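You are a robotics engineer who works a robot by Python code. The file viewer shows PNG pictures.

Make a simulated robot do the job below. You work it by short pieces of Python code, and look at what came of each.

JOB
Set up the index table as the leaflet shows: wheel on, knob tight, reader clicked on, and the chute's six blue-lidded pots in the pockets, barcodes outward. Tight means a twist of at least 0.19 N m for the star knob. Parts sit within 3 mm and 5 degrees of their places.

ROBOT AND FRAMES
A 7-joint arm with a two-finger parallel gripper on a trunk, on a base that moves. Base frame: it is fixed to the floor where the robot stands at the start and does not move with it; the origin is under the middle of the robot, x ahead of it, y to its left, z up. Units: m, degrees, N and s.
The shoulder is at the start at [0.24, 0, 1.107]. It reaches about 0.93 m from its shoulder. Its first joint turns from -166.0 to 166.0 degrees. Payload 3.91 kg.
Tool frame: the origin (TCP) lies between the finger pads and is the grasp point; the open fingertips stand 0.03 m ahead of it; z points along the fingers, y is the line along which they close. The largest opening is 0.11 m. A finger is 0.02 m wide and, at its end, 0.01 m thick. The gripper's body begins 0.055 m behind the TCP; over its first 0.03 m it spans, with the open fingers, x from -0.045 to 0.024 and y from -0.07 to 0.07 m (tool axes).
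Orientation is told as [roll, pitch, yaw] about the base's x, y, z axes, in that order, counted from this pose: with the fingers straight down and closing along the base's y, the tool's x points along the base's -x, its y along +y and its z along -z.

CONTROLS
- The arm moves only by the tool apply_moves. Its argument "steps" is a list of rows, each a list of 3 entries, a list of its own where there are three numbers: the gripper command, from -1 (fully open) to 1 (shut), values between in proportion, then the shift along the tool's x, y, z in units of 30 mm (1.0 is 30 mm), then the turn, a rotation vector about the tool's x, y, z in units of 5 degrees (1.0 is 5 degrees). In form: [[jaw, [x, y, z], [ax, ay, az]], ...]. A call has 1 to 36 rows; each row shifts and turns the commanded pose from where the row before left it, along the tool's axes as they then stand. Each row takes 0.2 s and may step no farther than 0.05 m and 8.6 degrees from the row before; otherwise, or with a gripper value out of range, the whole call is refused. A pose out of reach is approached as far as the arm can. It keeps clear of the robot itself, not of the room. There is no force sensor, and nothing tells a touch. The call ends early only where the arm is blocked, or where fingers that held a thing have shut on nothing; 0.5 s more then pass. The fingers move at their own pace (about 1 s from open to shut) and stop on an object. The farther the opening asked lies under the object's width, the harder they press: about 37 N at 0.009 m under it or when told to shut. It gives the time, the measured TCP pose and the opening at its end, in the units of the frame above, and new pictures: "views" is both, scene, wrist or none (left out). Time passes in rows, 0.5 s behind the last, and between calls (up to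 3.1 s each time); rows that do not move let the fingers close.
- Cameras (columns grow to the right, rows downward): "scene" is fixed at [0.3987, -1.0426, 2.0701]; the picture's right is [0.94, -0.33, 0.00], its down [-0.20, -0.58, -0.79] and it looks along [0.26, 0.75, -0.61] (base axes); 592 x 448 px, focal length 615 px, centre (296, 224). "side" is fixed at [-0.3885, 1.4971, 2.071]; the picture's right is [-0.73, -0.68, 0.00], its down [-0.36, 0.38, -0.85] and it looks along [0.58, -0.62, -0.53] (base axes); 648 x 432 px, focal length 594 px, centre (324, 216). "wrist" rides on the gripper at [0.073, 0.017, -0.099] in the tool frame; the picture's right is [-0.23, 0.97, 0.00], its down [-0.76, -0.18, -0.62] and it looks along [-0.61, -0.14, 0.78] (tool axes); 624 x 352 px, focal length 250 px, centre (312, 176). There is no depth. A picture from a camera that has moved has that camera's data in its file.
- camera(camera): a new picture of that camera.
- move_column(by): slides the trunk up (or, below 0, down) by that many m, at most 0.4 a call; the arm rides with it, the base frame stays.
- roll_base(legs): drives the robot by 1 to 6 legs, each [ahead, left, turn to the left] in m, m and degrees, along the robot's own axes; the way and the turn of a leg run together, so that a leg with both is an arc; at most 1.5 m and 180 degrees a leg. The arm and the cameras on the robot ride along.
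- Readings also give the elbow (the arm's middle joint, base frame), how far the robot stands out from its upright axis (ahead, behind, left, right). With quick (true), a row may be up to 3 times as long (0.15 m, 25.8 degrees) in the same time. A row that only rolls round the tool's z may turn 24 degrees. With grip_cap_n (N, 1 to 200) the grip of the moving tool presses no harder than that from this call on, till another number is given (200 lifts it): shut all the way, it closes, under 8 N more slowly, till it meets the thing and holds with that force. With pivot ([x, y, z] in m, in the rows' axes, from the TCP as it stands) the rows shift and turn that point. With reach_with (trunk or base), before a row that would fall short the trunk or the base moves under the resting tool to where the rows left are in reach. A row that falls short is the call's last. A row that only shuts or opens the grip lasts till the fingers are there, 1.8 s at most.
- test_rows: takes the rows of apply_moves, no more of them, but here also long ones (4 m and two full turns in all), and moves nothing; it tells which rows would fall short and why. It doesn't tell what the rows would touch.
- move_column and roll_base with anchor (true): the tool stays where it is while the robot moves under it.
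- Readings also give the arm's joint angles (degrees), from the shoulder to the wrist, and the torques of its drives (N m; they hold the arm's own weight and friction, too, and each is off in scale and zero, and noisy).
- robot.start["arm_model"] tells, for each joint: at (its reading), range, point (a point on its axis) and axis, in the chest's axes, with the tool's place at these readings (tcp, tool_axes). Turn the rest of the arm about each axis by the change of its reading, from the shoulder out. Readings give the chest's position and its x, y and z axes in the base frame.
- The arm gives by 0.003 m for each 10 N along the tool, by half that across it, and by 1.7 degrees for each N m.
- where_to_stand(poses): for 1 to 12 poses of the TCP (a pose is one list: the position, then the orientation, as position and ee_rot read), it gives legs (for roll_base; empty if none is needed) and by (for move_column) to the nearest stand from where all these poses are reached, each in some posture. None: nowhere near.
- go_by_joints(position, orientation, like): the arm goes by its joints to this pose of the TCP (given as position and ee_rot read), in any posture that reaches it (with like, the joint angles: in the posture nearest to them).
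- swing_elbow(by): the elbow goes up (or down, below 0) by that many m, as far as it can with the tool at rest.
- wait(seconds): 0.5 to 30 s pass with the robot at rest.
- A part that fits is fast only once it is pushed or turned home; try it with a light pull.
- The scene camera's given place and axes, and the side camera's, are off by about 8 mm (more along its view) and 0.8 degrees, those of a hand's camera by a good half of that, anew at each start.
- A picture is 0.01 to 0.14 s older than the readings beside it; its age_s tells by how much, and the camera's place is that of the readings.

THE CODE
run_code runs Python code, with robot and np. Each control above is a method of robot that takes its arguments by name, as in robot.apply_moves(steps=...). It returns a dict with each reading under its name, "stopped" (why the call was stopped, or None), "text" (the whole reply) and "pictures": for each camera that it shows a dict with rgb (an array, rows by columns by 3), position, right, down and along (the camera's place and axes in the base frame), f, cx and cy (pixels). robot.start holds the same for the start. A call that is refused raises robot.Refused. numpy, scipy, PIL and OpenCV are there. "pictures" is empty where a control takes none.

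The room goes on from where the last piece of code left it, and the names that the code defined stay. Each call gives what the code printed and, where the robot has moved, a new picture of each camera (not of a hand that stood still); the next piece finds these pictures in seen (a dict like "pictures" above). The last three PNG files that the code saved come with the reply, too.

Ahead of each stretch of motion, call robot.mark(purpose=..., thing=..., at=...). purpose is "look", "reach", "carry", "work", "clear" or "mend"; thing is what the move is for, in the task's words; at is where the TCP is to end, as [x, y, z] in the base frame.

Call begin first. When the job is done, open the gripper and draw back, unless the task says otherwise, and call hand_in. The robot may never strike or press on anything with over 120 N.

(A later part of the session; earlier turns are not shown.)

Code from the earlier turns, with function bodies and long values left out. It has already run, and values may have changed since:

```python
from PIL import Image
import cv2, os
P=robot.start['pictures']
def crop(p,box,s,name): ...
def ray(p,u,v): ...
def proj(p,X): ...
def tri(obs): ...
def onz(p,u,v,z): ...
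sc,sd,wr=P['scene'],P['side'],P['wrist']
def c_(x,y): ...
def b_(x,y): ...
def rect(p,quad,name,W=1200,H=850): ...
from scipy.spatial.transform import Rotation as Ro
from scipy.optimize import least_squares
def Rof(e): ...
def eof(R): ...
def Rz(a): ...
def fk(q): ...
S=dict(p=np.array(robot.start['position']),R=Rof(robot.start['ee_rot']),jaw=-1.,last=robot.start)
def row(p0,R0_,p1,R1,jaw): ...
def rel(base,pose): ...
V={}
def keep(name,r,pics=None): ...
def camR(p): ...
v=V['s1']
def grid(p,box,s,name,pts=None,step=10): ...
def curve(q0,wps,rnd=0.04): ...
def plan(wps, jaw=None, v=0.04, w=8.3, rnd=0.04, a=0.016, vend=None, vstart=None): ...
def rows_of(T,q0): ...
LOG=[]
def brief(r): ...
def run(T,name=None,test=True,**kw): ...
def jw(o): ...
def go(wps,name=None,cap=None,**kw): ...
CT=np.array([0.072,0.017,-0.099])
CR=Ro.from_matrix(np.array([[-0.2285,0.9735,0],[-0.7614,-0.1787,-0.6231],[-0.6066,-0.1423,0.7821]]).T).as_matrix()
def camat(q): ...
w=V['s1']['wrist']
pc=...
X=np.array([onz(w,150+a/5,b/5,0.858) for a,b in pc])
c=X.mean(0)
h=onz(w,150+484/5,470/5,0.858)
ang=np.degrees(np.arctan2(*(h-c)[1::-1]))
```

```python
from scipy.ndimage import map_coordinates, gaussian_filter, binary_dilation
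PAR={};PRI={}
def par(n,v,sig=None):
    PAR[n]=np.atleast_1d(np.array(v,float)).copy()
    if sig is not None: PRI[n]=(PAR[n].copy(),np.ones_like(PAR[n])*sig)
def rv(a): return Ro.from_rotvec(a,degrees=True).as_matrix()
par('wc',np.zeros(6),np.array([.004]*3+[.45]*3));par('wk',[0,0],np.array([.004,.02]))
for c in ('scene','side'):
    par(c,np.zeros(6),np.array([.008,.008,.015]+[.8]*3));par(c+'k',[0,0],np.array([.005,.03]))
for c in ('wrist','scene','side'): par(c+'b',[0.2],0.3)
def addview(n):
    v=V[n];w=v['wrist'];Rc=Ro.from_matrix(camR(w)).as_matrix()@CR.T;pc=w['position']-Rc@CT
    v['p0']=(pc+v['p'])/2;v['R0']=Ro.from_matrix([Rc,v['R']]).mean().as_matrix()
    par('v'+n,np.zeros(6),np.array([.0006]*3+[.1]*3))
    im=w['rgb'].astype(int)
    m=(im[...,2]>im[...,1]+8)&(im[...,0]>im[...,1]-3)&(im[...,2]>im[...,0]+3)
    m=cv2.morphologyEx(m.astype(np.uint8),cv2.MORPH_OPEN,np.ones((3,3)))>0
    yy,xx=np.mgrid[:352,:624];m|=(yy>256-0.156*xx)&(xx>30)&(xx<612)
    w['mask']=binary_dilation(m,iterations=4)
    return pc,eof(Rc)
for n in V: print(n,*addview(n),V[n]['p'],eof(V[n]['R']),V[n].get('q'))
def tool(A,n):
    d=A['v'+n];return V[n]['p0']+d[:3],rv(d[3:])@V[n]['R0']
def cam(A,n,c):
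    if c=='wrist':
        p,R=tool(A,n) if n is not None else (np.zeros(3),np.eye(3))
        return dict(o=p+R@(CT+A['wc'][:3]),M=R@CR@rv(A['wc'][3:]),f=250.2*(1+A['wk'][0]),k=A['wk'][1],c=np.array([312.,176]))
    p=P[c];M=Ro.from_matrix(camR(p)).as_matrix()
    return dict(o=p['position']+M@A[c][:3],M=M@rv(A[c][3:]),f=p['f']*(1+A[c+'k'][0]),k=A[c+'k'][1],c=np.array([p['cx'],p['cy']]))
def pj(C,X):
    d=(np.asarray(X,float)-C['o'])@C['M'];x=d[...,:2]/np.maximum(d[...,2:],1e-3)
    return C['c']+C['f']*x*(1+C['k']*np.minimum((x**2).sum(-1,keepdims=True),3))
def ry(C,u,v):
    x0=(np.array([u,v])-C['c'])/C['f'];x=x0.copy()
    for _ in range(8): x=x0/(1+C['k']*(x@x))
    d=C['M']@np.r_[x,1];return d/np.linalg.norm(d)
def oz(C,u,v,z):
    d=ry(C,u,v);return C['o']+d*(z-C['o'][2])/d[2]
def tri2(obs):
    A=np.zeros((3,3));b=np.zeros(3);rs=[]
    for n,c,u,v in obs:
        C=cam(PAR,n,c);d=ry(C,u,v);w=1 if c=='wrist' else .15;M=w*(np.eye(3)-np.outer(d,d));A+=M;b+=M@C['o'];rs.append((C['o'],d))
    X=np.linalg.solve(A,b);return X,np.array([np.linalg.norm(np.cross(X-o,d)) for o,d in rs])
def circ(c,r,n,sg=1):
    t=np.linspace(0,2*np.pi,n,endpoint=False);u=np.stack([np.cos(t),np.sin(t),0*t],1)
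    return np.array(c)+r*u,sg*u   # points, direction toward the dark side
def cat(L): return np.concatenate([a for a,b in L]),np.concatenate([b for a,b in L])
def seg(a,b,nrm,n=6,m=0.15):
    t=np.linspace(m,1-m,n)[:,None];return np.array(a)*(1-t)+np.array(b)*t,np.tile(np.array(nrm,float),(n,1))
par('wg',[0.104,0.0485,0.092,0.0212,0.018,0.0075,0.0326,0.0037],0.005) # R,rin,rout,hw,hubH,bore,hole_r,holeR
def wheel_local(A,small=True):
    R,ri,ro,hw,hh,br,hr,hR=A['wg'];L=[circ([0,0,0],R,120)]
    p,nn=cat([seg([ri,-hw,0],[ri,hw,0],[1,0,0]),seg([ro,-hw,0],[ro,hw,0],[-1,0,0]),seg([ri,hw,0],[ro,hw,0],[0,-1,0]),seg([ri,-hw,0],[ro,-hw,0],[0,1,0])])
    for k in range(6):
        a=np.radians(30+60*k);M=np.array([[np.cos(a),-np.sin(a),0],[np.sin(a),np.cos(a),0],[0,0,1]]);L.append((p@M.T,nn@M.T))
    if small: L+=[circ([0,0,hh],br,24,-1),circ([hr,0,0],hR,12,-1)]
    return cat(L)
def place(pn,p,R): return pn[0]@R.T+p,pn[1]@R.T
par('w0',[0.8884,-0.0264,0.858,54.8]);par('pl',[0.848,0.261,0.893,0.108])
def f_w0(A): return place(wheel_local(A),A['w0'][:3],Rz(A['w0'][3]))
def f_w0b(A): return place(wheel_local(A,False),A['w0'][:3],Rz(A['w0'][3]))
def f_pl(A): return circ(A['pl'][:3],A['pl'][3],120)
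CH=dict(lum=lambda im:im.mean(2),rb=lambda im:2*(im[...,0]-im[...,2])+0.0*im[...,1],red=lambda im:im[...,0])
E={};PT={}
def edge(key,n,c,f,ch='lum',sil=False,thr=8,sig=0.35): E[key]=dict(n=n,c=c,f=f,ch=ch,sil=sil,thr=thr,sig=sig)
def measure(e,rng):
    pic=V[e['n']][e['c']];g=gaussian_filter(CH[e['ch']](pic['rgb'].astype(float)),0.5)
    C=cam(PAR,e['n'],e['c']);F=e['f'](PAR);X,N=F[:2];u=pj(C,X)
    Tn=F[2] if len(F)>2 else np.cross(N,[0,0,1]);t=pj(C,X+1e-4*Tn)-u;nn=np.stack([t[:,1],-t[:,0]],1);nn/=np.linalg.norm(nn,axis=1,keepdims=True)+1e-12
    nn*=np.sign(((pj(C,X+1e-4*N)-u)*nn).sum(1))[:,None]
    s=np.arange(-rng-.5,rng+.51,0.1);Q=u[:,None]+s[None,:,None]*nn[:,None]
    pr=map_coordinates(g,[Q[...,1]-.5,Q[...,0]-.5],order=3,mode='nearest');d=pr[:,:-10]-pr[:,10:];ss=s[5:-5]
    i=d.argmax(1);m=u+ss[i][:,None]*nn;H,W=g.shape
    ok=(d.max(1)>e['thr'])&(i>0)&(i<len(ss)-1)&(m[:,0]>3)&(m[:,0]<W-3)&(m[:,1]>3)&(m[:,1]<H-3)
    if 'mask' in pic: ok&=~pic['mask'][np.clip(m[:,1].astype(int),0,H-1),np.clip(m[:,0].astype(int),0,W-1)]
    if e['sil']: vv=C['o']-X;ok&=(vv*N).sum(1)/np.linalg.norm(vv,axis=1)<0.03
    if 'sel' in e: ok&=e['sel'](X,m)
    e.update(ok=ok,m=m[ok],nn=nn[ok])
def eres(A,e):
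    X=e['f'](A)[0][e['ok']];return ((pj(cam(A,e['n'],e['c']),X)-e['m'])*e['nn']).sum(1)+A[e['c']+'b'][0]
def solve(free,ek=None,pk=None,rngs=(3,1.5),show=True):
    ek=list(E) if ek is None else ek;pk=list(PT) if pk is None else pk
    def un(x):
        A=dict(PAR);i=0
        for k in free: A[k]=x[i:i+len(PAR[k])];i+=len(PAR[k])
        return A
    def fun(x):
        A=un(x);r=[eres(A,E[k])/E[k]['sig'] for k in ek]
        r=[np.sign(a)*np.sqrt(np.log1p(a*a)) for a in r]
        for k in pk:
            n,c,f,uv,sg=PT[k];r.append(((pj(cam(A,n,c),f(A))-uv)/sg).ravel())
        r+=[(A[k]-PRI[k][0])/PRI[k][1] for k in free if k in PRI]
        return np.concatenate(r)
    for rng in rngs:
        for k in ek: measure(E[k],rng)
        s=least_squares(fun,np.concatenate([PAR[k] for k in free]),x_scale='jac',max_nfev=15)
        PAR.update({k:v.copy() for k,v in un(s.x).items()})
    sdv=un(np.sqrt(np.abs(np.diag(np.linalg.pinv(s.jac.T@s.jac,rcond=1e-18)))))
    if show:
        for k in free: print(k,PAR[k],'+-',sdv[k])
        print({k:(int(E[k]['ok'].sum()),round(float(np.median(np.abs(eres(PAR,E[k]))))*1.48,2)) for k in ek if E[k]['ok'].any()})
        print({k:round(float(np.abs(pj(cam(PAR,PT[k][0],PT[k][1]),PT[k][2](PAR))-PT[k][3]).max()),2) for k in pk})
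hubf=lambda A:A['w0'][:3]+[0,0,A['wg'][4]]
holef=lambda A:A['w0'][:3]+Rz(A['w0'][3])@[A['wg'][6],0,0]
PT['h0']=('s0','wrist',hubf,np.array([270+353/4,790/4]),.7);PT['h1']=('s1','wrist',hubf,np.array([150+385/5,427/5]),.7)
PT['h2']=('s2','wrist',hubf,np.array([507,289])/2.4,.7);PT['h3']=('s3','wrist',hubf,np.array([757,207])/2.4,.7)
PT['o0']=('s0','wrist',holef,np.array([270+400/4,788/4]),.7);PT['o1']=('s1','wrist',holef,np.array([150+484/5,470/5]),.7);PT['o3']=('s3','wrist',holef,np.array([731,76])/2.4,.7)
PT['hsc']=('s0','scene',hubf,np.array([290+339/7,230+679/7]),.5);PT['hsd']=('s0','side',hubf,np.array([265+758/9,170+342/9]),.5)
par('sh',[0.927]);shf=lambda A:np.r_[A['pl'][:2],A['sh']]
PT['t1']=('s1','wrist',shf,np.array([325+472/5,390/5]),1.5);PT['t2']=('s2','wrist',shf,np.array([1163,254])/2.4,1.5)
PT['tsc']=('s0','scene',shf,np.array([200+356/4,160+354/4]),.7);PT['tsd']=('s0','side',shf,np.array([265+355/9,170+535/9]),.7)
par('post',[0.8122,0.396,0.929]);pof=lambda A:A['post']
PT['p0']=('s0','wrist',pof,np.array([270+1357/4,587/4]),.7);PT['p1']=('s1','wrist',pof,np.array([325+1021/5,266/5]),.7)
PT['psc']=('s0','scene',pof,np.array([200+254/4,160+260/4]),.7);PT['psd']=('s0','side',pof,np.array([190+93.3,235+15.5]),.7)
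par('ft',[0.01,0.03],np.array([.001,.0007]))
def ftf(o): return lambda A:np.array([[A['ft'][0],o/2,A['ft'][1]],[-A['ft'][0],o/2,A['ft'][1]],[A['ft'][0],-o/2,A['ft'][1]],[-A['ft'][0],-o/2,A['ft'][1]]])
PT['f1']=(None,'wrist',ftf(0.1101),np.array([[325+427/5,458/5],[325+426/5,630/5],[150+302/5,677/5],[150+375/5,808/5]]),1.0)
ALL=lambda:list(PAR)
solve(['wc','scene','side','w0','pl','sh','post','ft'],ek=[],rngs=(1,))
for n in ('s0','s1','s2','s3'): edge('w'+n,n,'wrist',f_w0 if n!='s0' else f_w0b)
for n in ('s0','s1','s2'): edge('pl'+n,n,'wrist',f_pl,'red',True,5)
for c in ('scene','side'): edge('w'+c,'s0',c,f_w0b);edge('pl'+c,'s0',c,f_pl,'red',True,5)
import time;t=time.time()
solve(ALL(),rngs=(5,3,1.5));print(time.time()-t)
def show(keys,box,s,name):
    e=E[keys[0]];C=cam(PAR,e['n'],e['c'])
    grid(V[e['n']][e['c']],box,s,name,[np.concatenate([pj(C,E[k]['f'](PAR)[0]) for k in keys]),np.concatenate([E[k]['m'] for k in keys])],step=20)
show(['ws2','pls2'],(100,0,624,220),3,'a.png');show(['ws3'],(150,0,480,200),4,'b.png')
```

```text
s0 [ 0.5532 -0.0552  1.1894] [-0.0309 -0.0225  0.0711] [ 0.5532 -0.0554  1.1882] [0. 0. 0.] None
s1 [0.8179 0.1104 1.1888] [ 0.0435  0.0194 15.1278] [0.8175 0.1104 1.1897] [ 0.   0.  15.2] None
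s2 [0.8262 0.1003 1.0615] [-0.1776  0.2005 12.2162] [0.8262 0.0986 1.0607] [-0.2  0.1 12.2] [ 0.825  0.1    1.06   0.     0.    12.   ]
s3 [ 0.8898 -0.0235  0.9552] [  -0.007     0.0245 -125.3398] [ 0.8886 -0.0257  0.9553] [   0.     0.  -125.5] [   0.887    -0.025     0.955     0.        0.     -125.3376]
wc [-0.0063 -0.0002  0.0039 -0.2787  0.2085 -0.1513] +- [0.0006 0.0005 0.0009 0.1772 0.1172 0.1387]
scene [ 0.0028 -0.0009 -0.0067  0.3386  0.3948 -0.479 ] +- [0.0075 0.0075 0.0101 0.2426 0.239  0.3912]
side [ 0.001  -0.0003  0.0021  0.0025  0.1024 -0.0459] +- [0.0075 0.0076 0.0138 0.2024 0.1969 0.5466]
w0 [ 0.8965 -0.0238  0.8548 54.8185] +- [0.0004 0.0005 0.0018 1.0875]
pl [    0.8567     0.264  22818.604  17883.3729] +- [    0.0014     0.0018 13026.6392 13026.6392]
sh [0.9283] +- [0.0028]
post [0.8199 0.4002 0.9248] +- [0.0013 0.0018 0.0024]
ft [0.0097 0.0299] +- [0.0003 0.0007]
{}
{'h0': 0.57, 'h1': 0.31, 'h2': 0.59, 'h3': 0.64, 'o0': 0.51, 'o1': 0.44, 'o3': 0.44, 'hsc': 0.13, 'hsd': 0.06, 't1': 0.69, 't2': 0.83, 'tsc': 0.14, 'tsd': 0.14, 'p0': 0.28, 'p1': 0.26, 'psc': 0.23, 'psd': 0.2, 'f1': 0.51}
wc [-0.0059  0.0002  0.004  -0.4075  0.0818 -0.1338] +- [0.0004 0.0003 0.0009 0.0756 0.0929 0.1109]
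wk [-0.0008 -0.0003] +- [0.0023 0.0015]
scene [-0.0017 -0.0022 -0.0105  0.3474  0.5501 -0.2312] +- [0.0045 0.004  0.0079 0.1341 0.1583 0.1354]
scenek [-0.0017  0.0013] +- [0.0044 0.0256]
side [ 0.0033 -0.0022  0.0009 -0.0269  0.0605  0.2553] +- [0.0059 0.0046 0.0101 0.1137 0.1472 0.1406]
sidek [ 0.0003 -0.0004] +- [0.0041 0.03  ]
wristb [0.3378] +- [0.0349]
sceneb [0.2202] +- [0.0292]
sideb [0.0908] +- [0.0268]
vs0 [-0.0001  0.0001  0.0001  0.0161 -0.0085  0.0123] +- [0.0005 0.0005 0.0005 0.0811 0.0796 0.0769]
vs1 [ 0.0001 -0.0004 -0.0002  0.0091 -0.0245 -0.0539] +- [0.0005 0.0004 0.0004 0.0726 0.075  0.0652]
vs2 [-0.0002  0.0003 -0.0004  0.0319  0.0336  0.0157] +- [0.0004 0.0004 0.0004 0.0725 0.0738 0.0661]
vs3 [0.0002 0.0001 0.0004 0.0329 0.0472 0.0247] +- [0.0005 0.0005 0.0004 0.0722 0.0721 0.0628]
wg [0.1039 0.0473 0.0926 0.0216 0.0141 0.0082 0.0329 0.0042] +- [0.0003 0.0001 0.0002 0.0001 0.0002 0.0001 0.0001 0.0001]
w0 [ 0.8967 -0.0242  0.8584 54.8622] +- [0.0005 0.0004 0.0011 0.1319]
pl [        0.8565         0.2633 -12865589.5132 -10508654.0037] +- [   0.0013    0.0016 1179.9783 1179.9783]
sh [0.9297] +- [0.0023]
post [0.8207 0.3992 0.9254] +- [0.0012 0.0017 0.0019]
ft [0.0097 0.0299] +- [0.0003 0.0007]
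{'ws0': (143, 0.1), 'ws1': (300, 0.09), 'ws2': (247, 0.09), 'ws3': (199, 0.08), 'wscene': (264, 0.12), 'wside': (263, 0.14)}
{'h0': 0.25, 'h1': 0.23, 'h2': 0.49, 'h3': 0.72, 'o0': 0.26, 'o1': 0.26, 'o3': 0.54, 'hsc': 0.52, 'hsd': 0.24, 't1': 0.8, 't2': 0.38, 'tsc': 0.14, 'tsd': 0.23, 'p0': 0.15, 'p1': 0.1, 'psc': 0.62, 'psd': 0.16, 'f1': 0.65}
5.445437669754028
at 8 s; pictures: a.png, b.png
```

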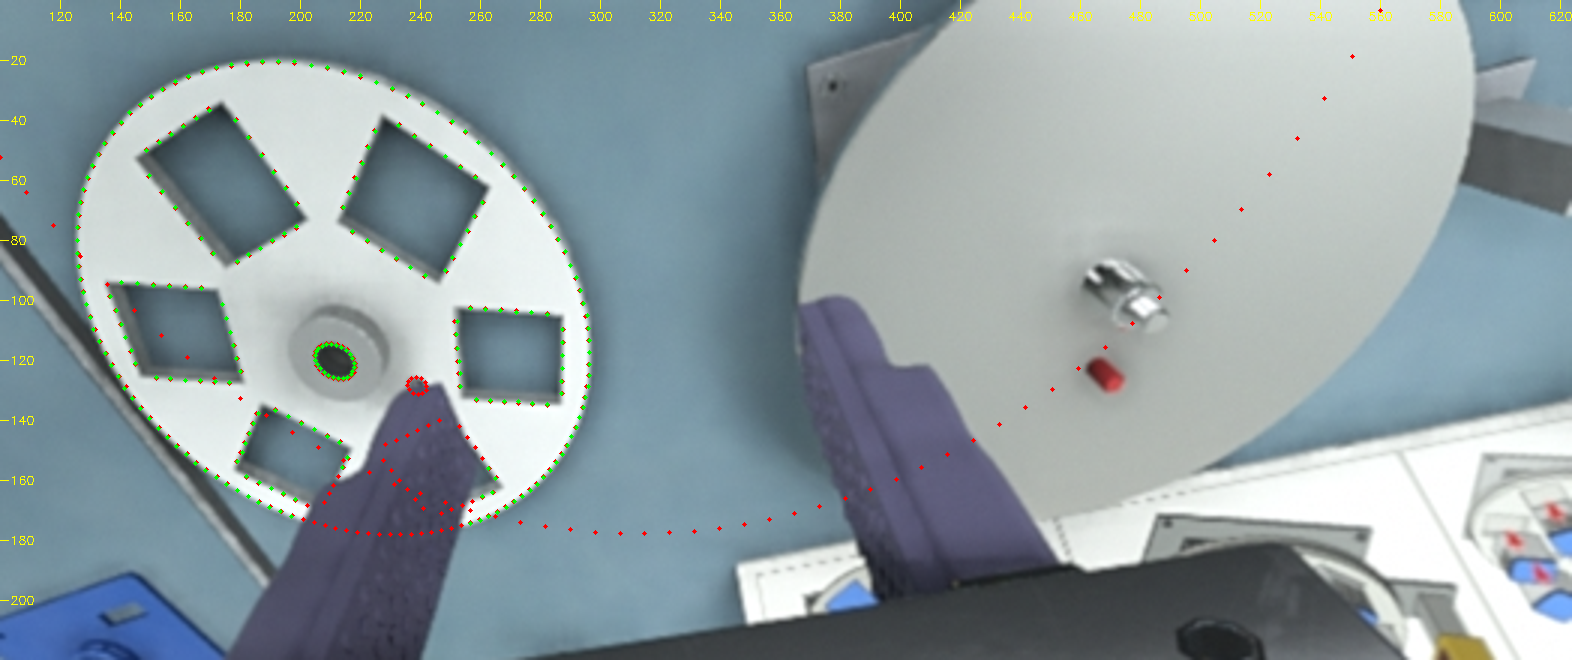

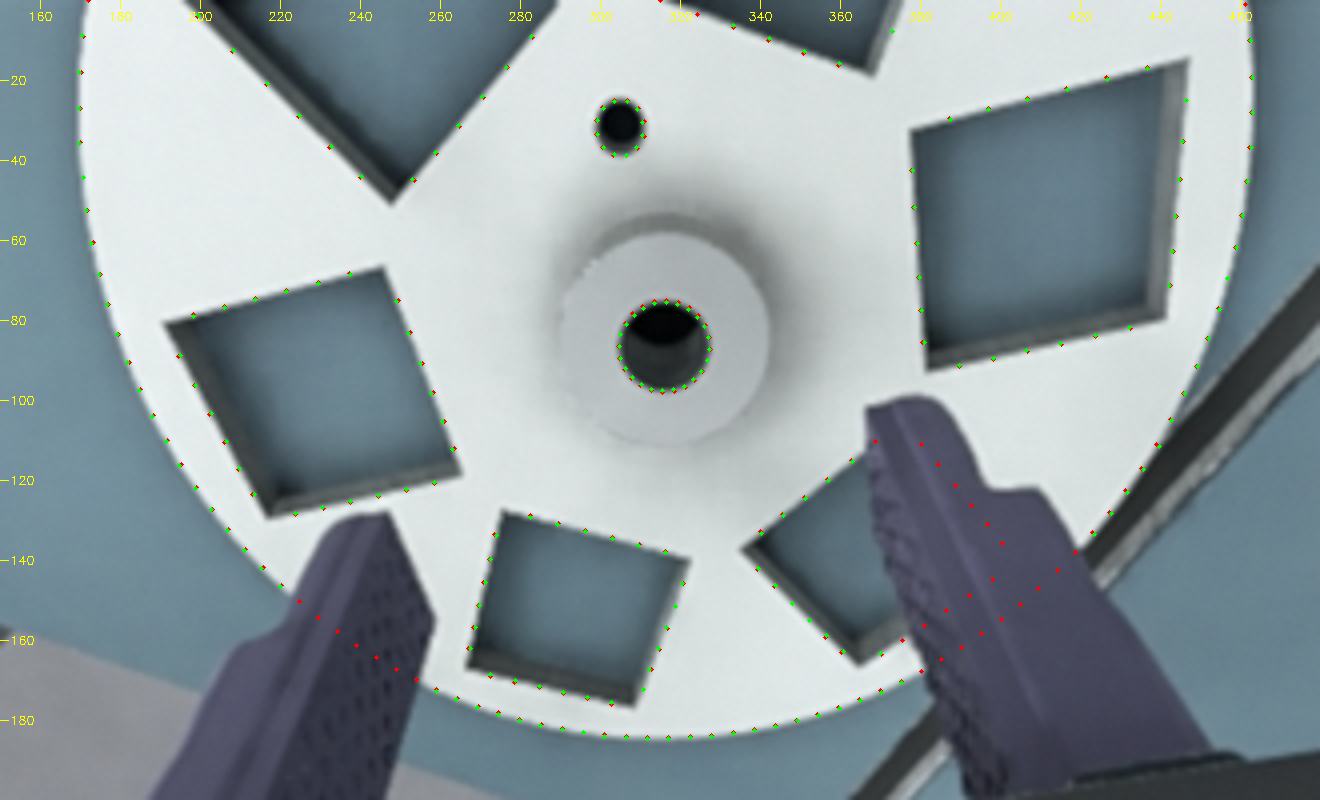

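```python
par('pl',[0.8565,0.2633,0.895,0.108],0.02)
par('pin',[15,0.014],np.array([20,.01]))
pinf=lambda h:(lambda A:A['pl'][:3]+Rz(A['pin'][0])@[A['wg'][6],0,A['pin'][1]*h])
def redc(pic,box):
    im=pic['rgb'][box[1]:box[3],box[0]:box[2]].astype(float);w=np.clip((im[...,0]-im[...,1])/(im[...,0]+im[...,1])-0.02,0,0.25);yy,xx=np.mgrid[box[1]:box[3],box[0]:box[2]]
    return np.array([(w*xx).sum(),(w*yy).sum()])/w.sum()+.5
PT['pin2']=('s2','wrist',pinf(.5),redc(V['s2']['wrist'],(455,112,482,138)),.4)
PT['pinsc']=('s0','scene',pinf(.5),redc(sc,(293,244,304,258)),.3);PT['pinsd']=('s0','side',pinf(.5),redc(sd,(291,226,301,239)),.3)
solve(['pl','pin','sh'],rngs=(6,3),show=False)
solve(ALL(),rngs=(2,1.5))
C=cam(PAR,'s2','wrist');A=PAR
grid(V['s2']['wrist'],(440,70,510,140),14,'a.png',[pj(C,circ(A['pl'][:3],.0075,24)[0]),pj(C,circ(A['pl'][:3]+[0,0,.021],.0075,24)[0]),pj(C,circ(shf(A),.005,24)[0]),pj(C,np.r_[circ(pinf(0)(A),.0035,16)[0],circ(pinf(1)(A),.0035,16)[0]])])
show(['ws2','pls2'],(100,0,624,220),3,'b.png')
C=cam(PAR,'s3','wrist');print('hub r',np.linalg.norm(oz(C,150+770/4,335/4,hubf(A)[2])-hubf(A)),np.linalg.norm(oz(C,150+665/4,231/4,hubf(A)[2])-hubf(A)))
X=oz(C,150+1166/4,319/4,A['w0'][2]);print([pj(C,X-[0,0,t])*4-[600,0] for t in (.006,.008,.01)])
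```

```text
wc [-0.0058  0.0002  0.0039 -0.4251  0.0813 -0.1675] +- [0.0004 0.0003 0.0009 0.0726 0.0899 0.1059]
wk [-0.0001 -0.    ] +- [0.0022 0.0012]
scene [-0.0004 -0.0006 -0.0096  0.4036  0.5065 -0.2541] +- [0.0036 0.0033 0.0078 0.1017 0.1251 0.117 ]
scenek [-0.0023  0.0075] +- [0.0042 0.0209]
side [-0.0002 -0.0025  0.002  -0.0288  0.1466  0.3229] +- [0.0053 0.0041 0.0098 0.1024 0.1345 0.1259]
sidek [ 0.0005 -0.0007] +- [0.0041 0.03  ]
wristb [0.3417] +- [0.0347]
sceneb [0.2242] +- [0.029]
sideb [0.0943] +- [0.0264]
vs0 [-0.0001  0.      0.0002  0.0061 -0.022   0.04  ] +- [0.0005 0.0005 0.0005 0.0715 0.0787 0.0692]
vs1 [ 0.     -0.0003 -0.0003  0.0036 -0.0198 -0.0457] +- [0.0004 0.0004 0.0004 0.0666 0.0739 0.0592]
vs2 [-0.0001  0.0003 -0.0004  0.0218  0.0326 -0.0129] +- [0.0004 0.0004 0.0003 0.0594 0.0728 0.0582]
vs3 [0.0002 0.0001 0.0005 0.0259 0.0265 0.0227] +- [0.0005 0.0005 0.0004 0.0712 0.0705 0.062 ]
wg [0.1038 0.0473 0.0925 0.0216 0.0141 0.0082 0.0329 0.0042] +- [0.0002 0.0001 0.0002 0.0001 0.0002 0.0001 0.0001 0.0001]
w0 [ 0.8967 -0.0242  0.8586 54.8861] +- [0.0005 0.0004 0.0011 0.1268]
pl [0.8572 0.2632 0.8986 0.1049] +- [0.0007 0.0007 0.0011 0.0003]
sh [0.9295] +- [0.0017]
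post [0.8206 0.3991 0.9253] +- [0.0012 0.0017 0.0018]
ft [0.0097 0.0299] +- [0.0003 0.0007]
pin [15.5557  0.016 ] +- [0.7729 0.0012]
{'ws0': (143, 0.09), 'ws1': (300, 0.09), 'ws2': (247, 0.09), 'ws3': (199, 0.09), 'pls0': (21, 0.23), 'pls1': (58, 0.11), 'pls2': (34, 0.12), 'wscene': (264, 0.11), 'plscene': (57, 0.26), 'wside': (263, 0.14), 'plside': (49, 0.28)}
{'h0': 0.24, 'h1': 0.23, 'h2': 0.49, 'h3': 0.72, 'o0': 0.25, 'o1': 0.27, 'o3': 0.54, 'hsc': 0.52, 'hsd': 0.23, 't1': 0.83, 't2': 0.68, 'tsc': 0.28, 'tsd': 0.13, 'p0': 0.24, 'p1': 0.16, 'psc': 0.75, 'psd': 0.38, 'f1': 0.6, 'pin2': 0.06, 'pinsc': 0.05, 'pinsd': 0.12}
hub r 0.01874730619236344 0.01934177789406848
[array([1153.5333,  308.7544]), array([1149.5105,  305.4483]), array([1145.5514,  302.1946])]
at 8 s; pictures: a.png, b.png
```

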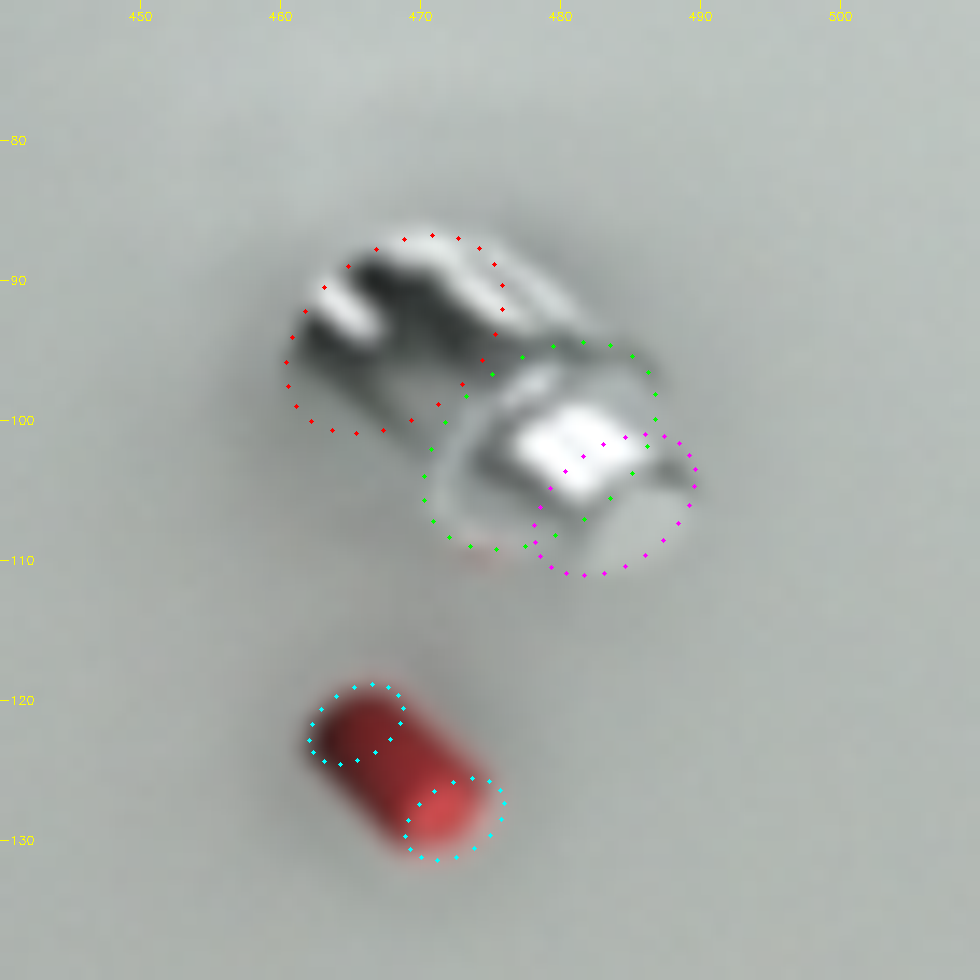

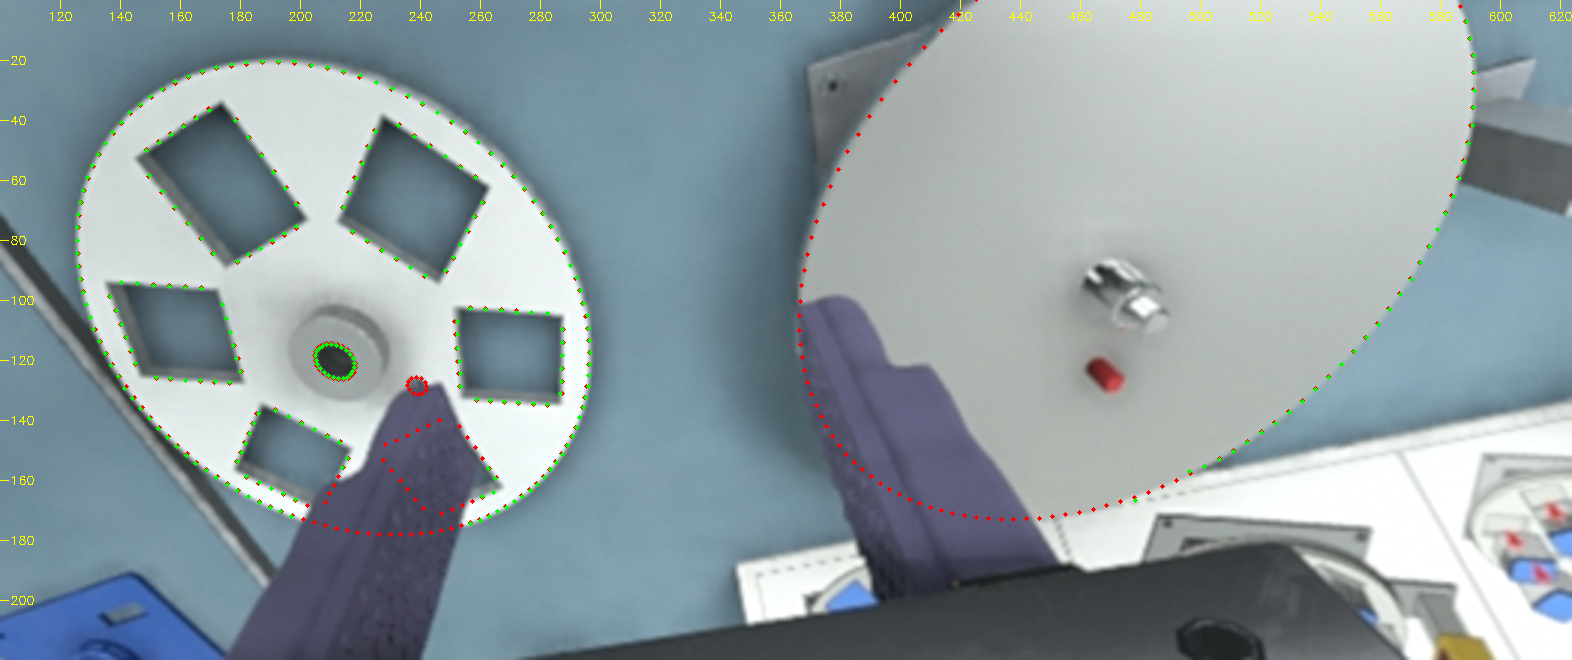

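```python
def sync(n,rot=True):
    p,R=tool(PAR,n);e=eof(R);e[2]+=360*np.round((S['q'][5]-e[2])/360)
    print('sync',(p-S['q'][:3])*1000,e-S['q'][3:6])
    S['q']=np.r_[p,e if rot else S['q'][3:6]]
def grip(j,name=None,cap=None):
    return run([np.r_[S['q'],j]],name,test=False,**({'grip_cap_n':cap} if cap else {}))
sync('s3')
x,y,z,a=PAR['w0']
robot.mark(purpose='reach',thing='wheel',at=[x,y,z+0.032])
T=plan([[x,y,z+0.06,0,0,a-180,jw(0.056)],[x,y,z+0.032,0,0,a-180]],v=0.025,a=0.01,rnd=0.02)
run(list(T)+[np.r_[T[-1][:6],T[-1][6]],np.r_[T[-1][:6],1]],'s4')
print(*addview('s4'))
crop(V['s4']['wrist'],(0,0,624,352),2.4,'c.png')
```

```text
sync [2.4035 0.4813 0.7508] [-0.0401  0.018  -0.0597]
t 10.3 pos [0.896, -0.0247, 0.8902] [0.2, 0.0, -125.2] open 0.0 | cmd [   0.8967   -0.0242    0.8906    0.        0.     -125.1139] | stop None
   j [90.2, 104.0, -99.7, 122.6, -83.2, 74.5, -9.4] tau [0.63, 15.5, 9.81, -1.35, -0.27, 0.26, -0.01] elb [0.6266, -0.2481, 1.1883] chest z 1.1057
[ 0.8972 -0.0239  0.8912] [   0.1947   -0.0422 -125.2207]
at 10 s; pictures: scene, wrist, side, c.png
```

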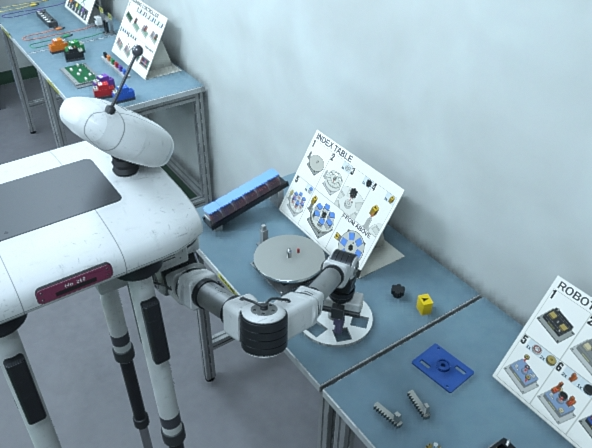

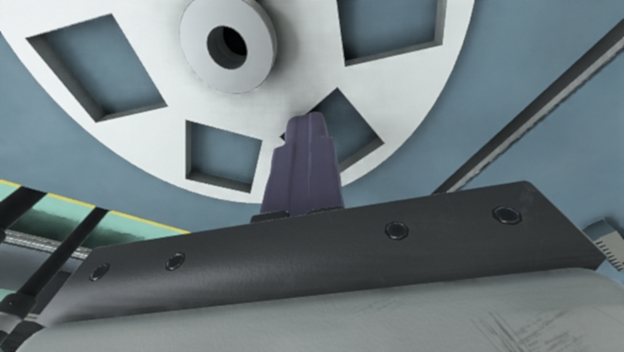

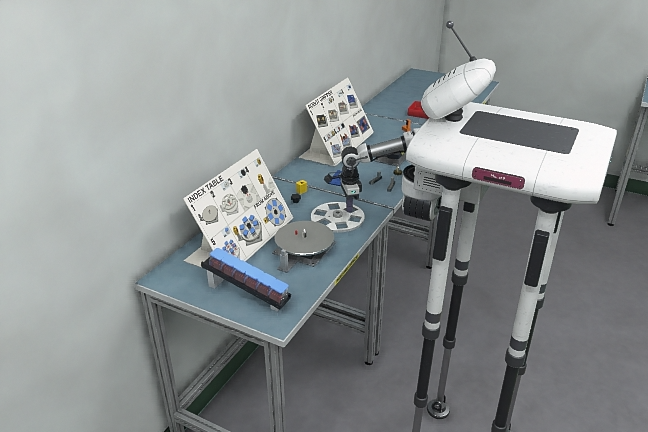

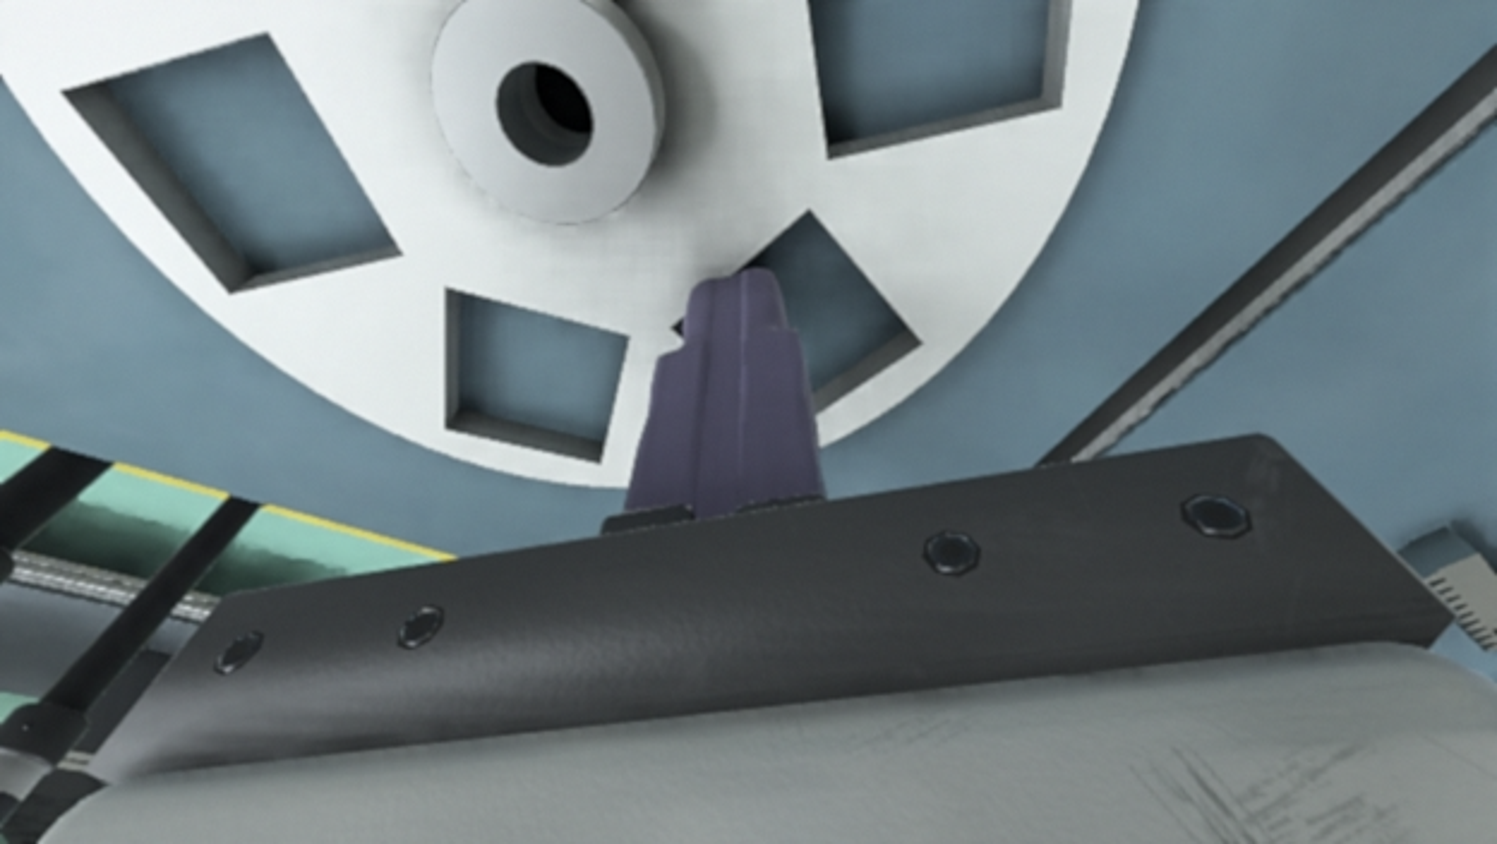

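```python
C=cam(PAR,'s4','wrist');h=oz(C,545/2.4,113/2.4,hubf(PAR)[2]);print(h)
par('w1',[h[0],h[1],PAR['w0'][2],55])
def f_w1(A): return place(wheel_local(A),A['w1'][:3],Rz(A['w1'][3]))
edge('ws4','s4','wrist',f_w1);edge('ws4d','s4','side',lambda A:place(wheel_local(A,False),A['w1'][:3],Rz(A['w1'][3])))
solve(['w1'],ek=['ws4'],pk=[],rngs=(10,5,2))
p,R=tool(PAR,'s4');print('in tool',R.T@(PAR['w1'][:3]-p))
tips=np.array([p+R@[a,b,0.03] for a in (-.01,.01) for b in (-.01,.01)])
grid(V['s4']['scene'],(295,280,385,355),12,'a.png',[pj(cam(PAR,'s4','scene'),tips)])
grid(V['s4']['side'],(300,170,390,240),12,'b.png',[pj(cam(PAR,'s4','side'),tips)])
grid(V['s4']['wrist'],(160,0,400,230),5,'c.png',[pj(C,tips)])
print(S['last']['text']);print(T)
```

```text
[0.9082 0.0303 0.8727]
w1 [ 0.9077  0.0298  0.8585 53.9631] +- [0.     0.     0.     0.0269]
{'ws4': (149, 0.2)}
{}
in tool [ 0.0506 -0.0222  0.0321]
time: 10.3
position: [0.896, -0.0247, 0.8902]
ee_rot: [0.2, 0.0, -125.2]
opening: 0.0
joint angles: [90.2, 104.0, -99.7, 122.6, -83.2, 74.5, -9.4]
joint torques: [0.63, 15.5, 9.81, -1.35, -0.27, 0.26, -0.01]
elbow: [0.6266, -0.2481, 1.1883]
joints allow a turn about the tool's z of: [160.0, -160.0]
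trunk travel left (down, up): [-0.622, 0.061]
robot x, y, heading: [0.2692, 0.0192, 15.0]
stands out: [0.685, 0.34, 0.34, 0.424]
chest position: [0.4053, 0.0559, 1.1057]
chest axes: [[0.9656, 0.26, 0.0], [-0.26, 0.9656, 0.0], [0.0, 0.0, 1.0]]
[[   0.8905   -0.0245    0.9501   -0.034     0.0152 -125.3541   -0.1569]
 [   0.8935   -0.0243    0.9347   -0.0174    0.0078 -125.2372   -0.0894]
 [   0.8965   -0.0242    0.9118   -0.0012    0.0006 -125.1227   -0.0233]
 [   0.8967   -0.0242    0.8962    0.        0.     -125.1139   -0.0182]
 [   0.8967   -0.0242    0.8906    0.        0.     -125.1139   -0.0182]]
at 10 s; pictures: a.png, b.png, c.png
```

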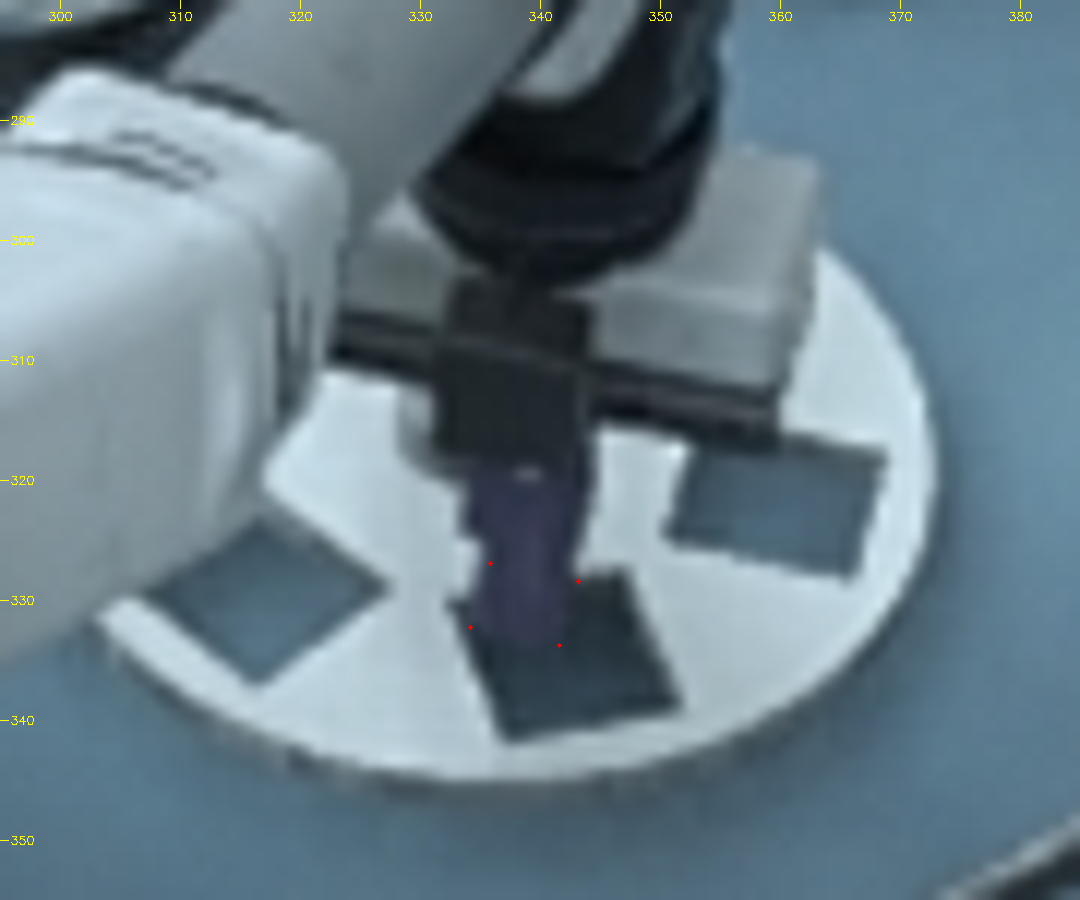

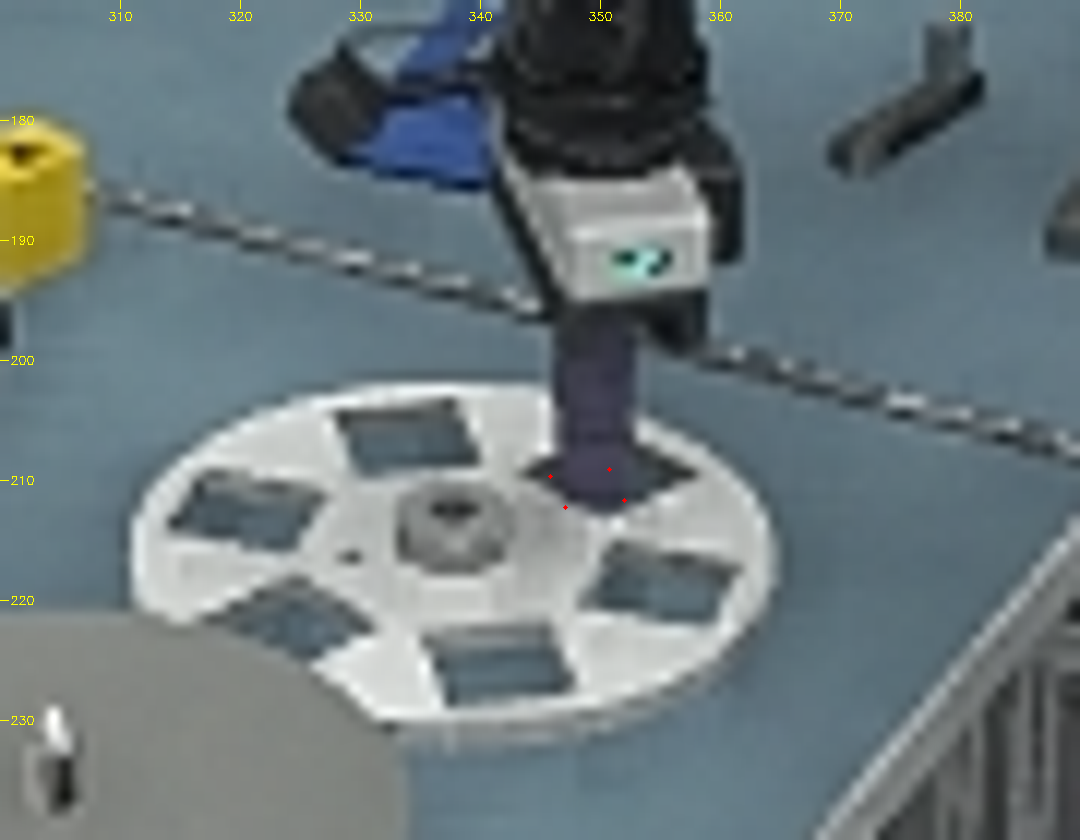

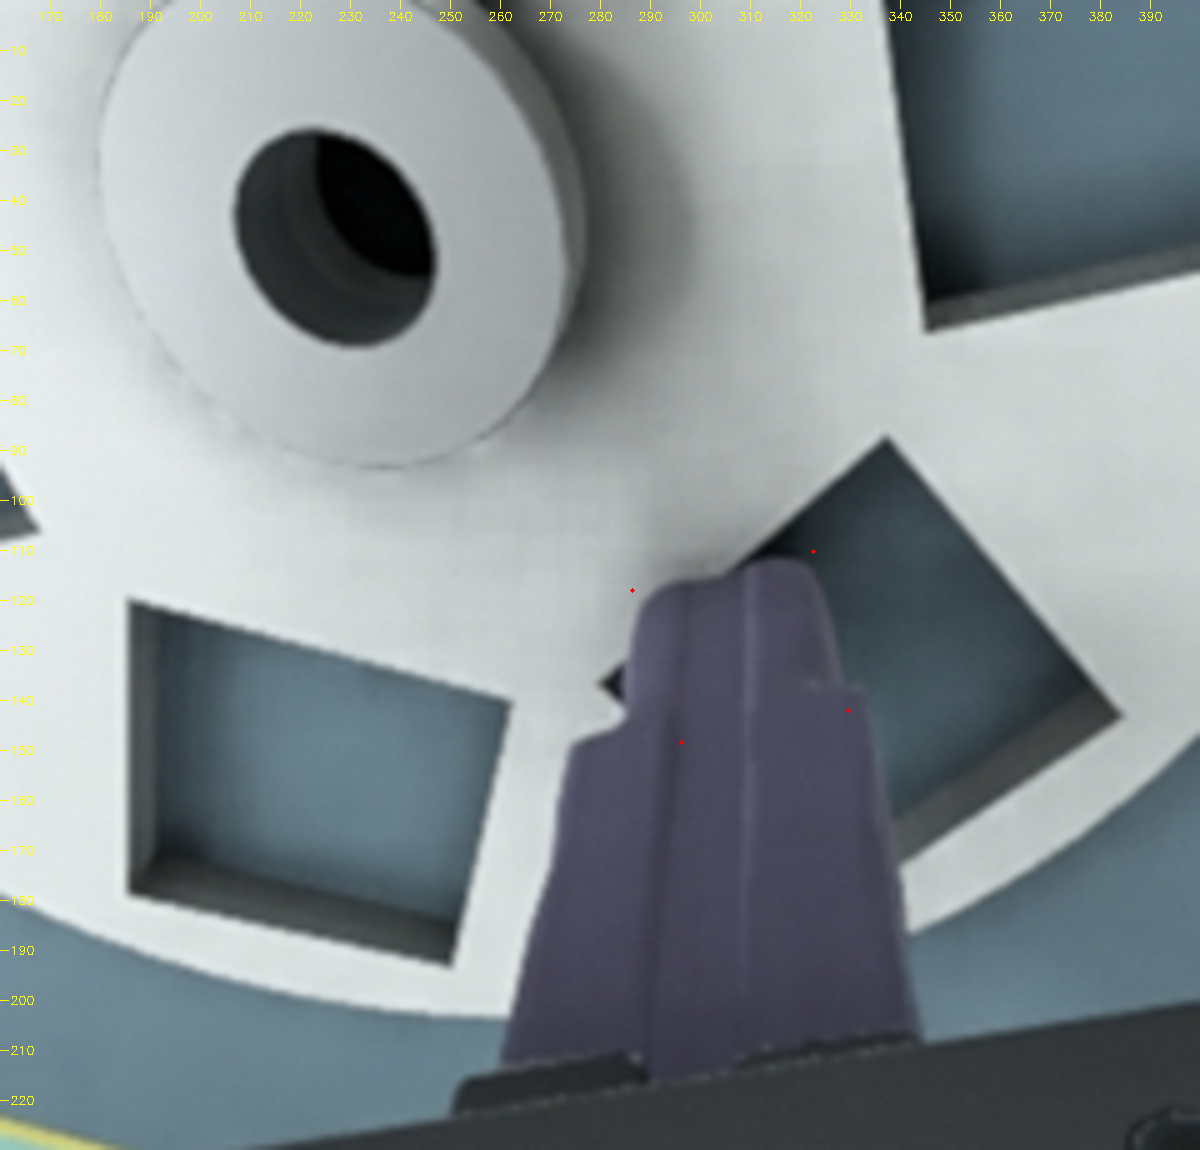

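```python
x,y,z,a=PAR['w1']
robot.mark(purpose='mend',thing='wheel',at=[x,y,z+0.032])
q=S['q']
T=plan([[q[0],q[1],z+0.058,0,0,q[5],jw(0.06)],[x,y,z+0.058,0,0,a-180],[x,y,z+0.032,0,0,a-180]],v=0.018,a=0.008,rnd=0.015)
T[:,6]=jw(0.06)
run(T,'s5')
print(*addview('s5'))
par('w2',PAR['w1']);edge('ws5','s5','wrist',lambda A:place(wheel_local(A),A['w2'][:3],Rz(A['w2'][3])))
solve(['w2'],ek=['ws5'],pk=[],rngs=(6,3,2))
p,R=tool(PAR,'s5');print('in tool',R.T@(PAR['w2'][:3]-p))
crop(V['s5']['wrist'],(0,0,624,352),2.4,'c.png')
```

```text
t 12.3 pos [0.9058, 0.028, 0.889] [0.1, 0.0, -126.0] open 0.0601 | cmd [   0.9077    0.0298    0.8905    0.        0.     -126.0369] | stop None
   j [82.4, 104.3, -99.8, 122.7, -83.1, 74.1, -1.0] tau [-0.14, 15.28, 9.43, -1.71, -0.29, 0.23, -0.1] elb [0.6701, -0.2258, 1.1894] chest z 1.1058
[0.9073 0.0313 0.891 ] [   0.1215   -0.0233 -125.8719]
w2 [ 0.9072  0.0293  0.8577 53.817 ] +- [0.     0.     0.     0.0286]
{'ws5': (155, 0.09)}
{}
in tool [0.0001 0.0007 0.0323]
at 12 s; pictures: scene, wrist, side, c.png
```

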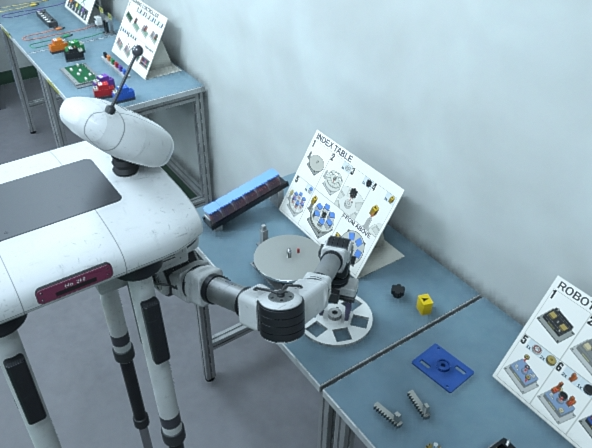

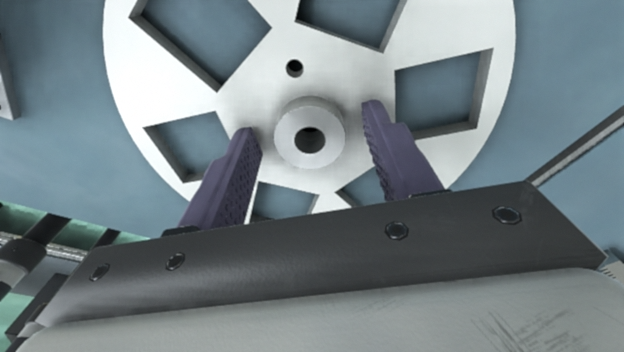

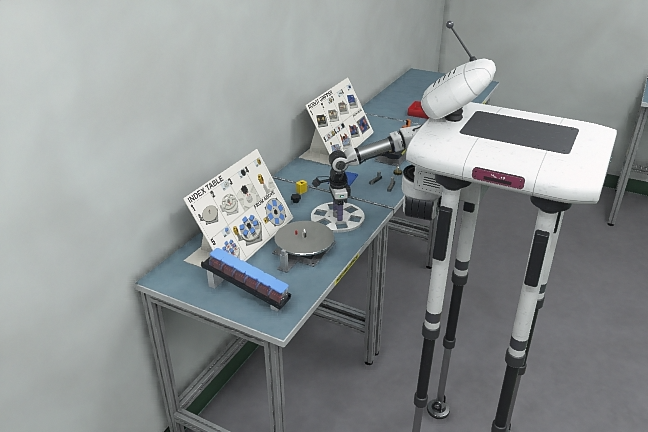

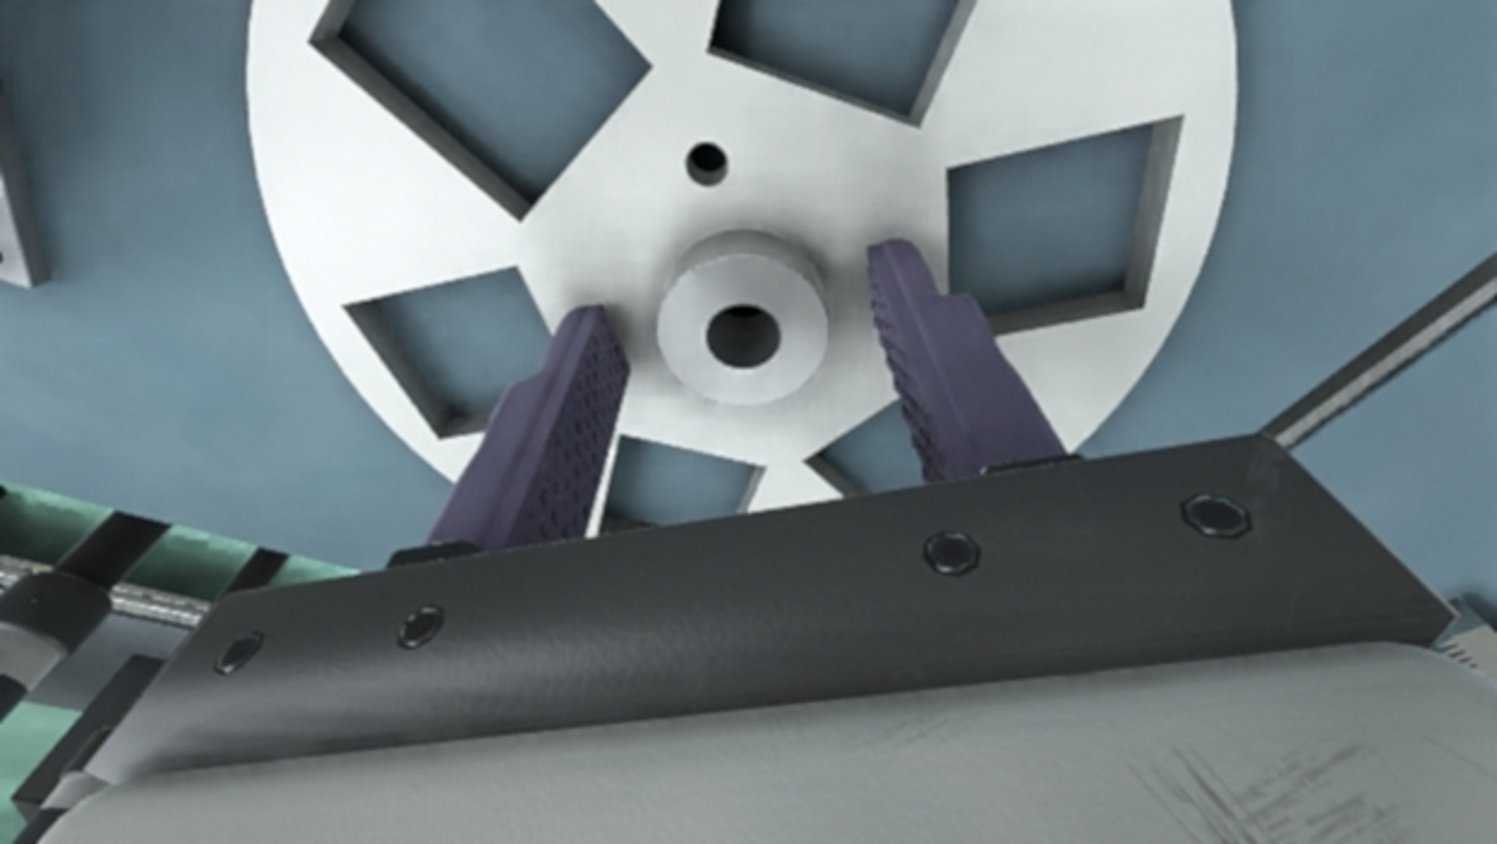

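```python
grip(1,'s6',cap=22)
print(*addview('s6'))
crop(V['s6']['wrist'],(0,0,624,352),2.4,'c.png')
```

```text
t 13.9 pos [0.9062, 0.0279, 0.8889] [0.2, 0.1, -126.2] open 0.0377 | cmd [   0.9077    0.0298    0.8905    0.        0.     -126.0369] | stop None
   j [82.4, 104.3, -99.9, 122.6, -83.1, 74.1, -0.7] tau [0.21, 15.6, 9.73, -1.45, -0.25, 0.34, 0.01] elb [0.6701, -0.2258, 1.1894] chest z 1.1057
[0.9085 0.0313 0.8889] [   0.1356    0.0797 -126.0269]
at 14 s; pictures: scene, wrist, side, c.png
```

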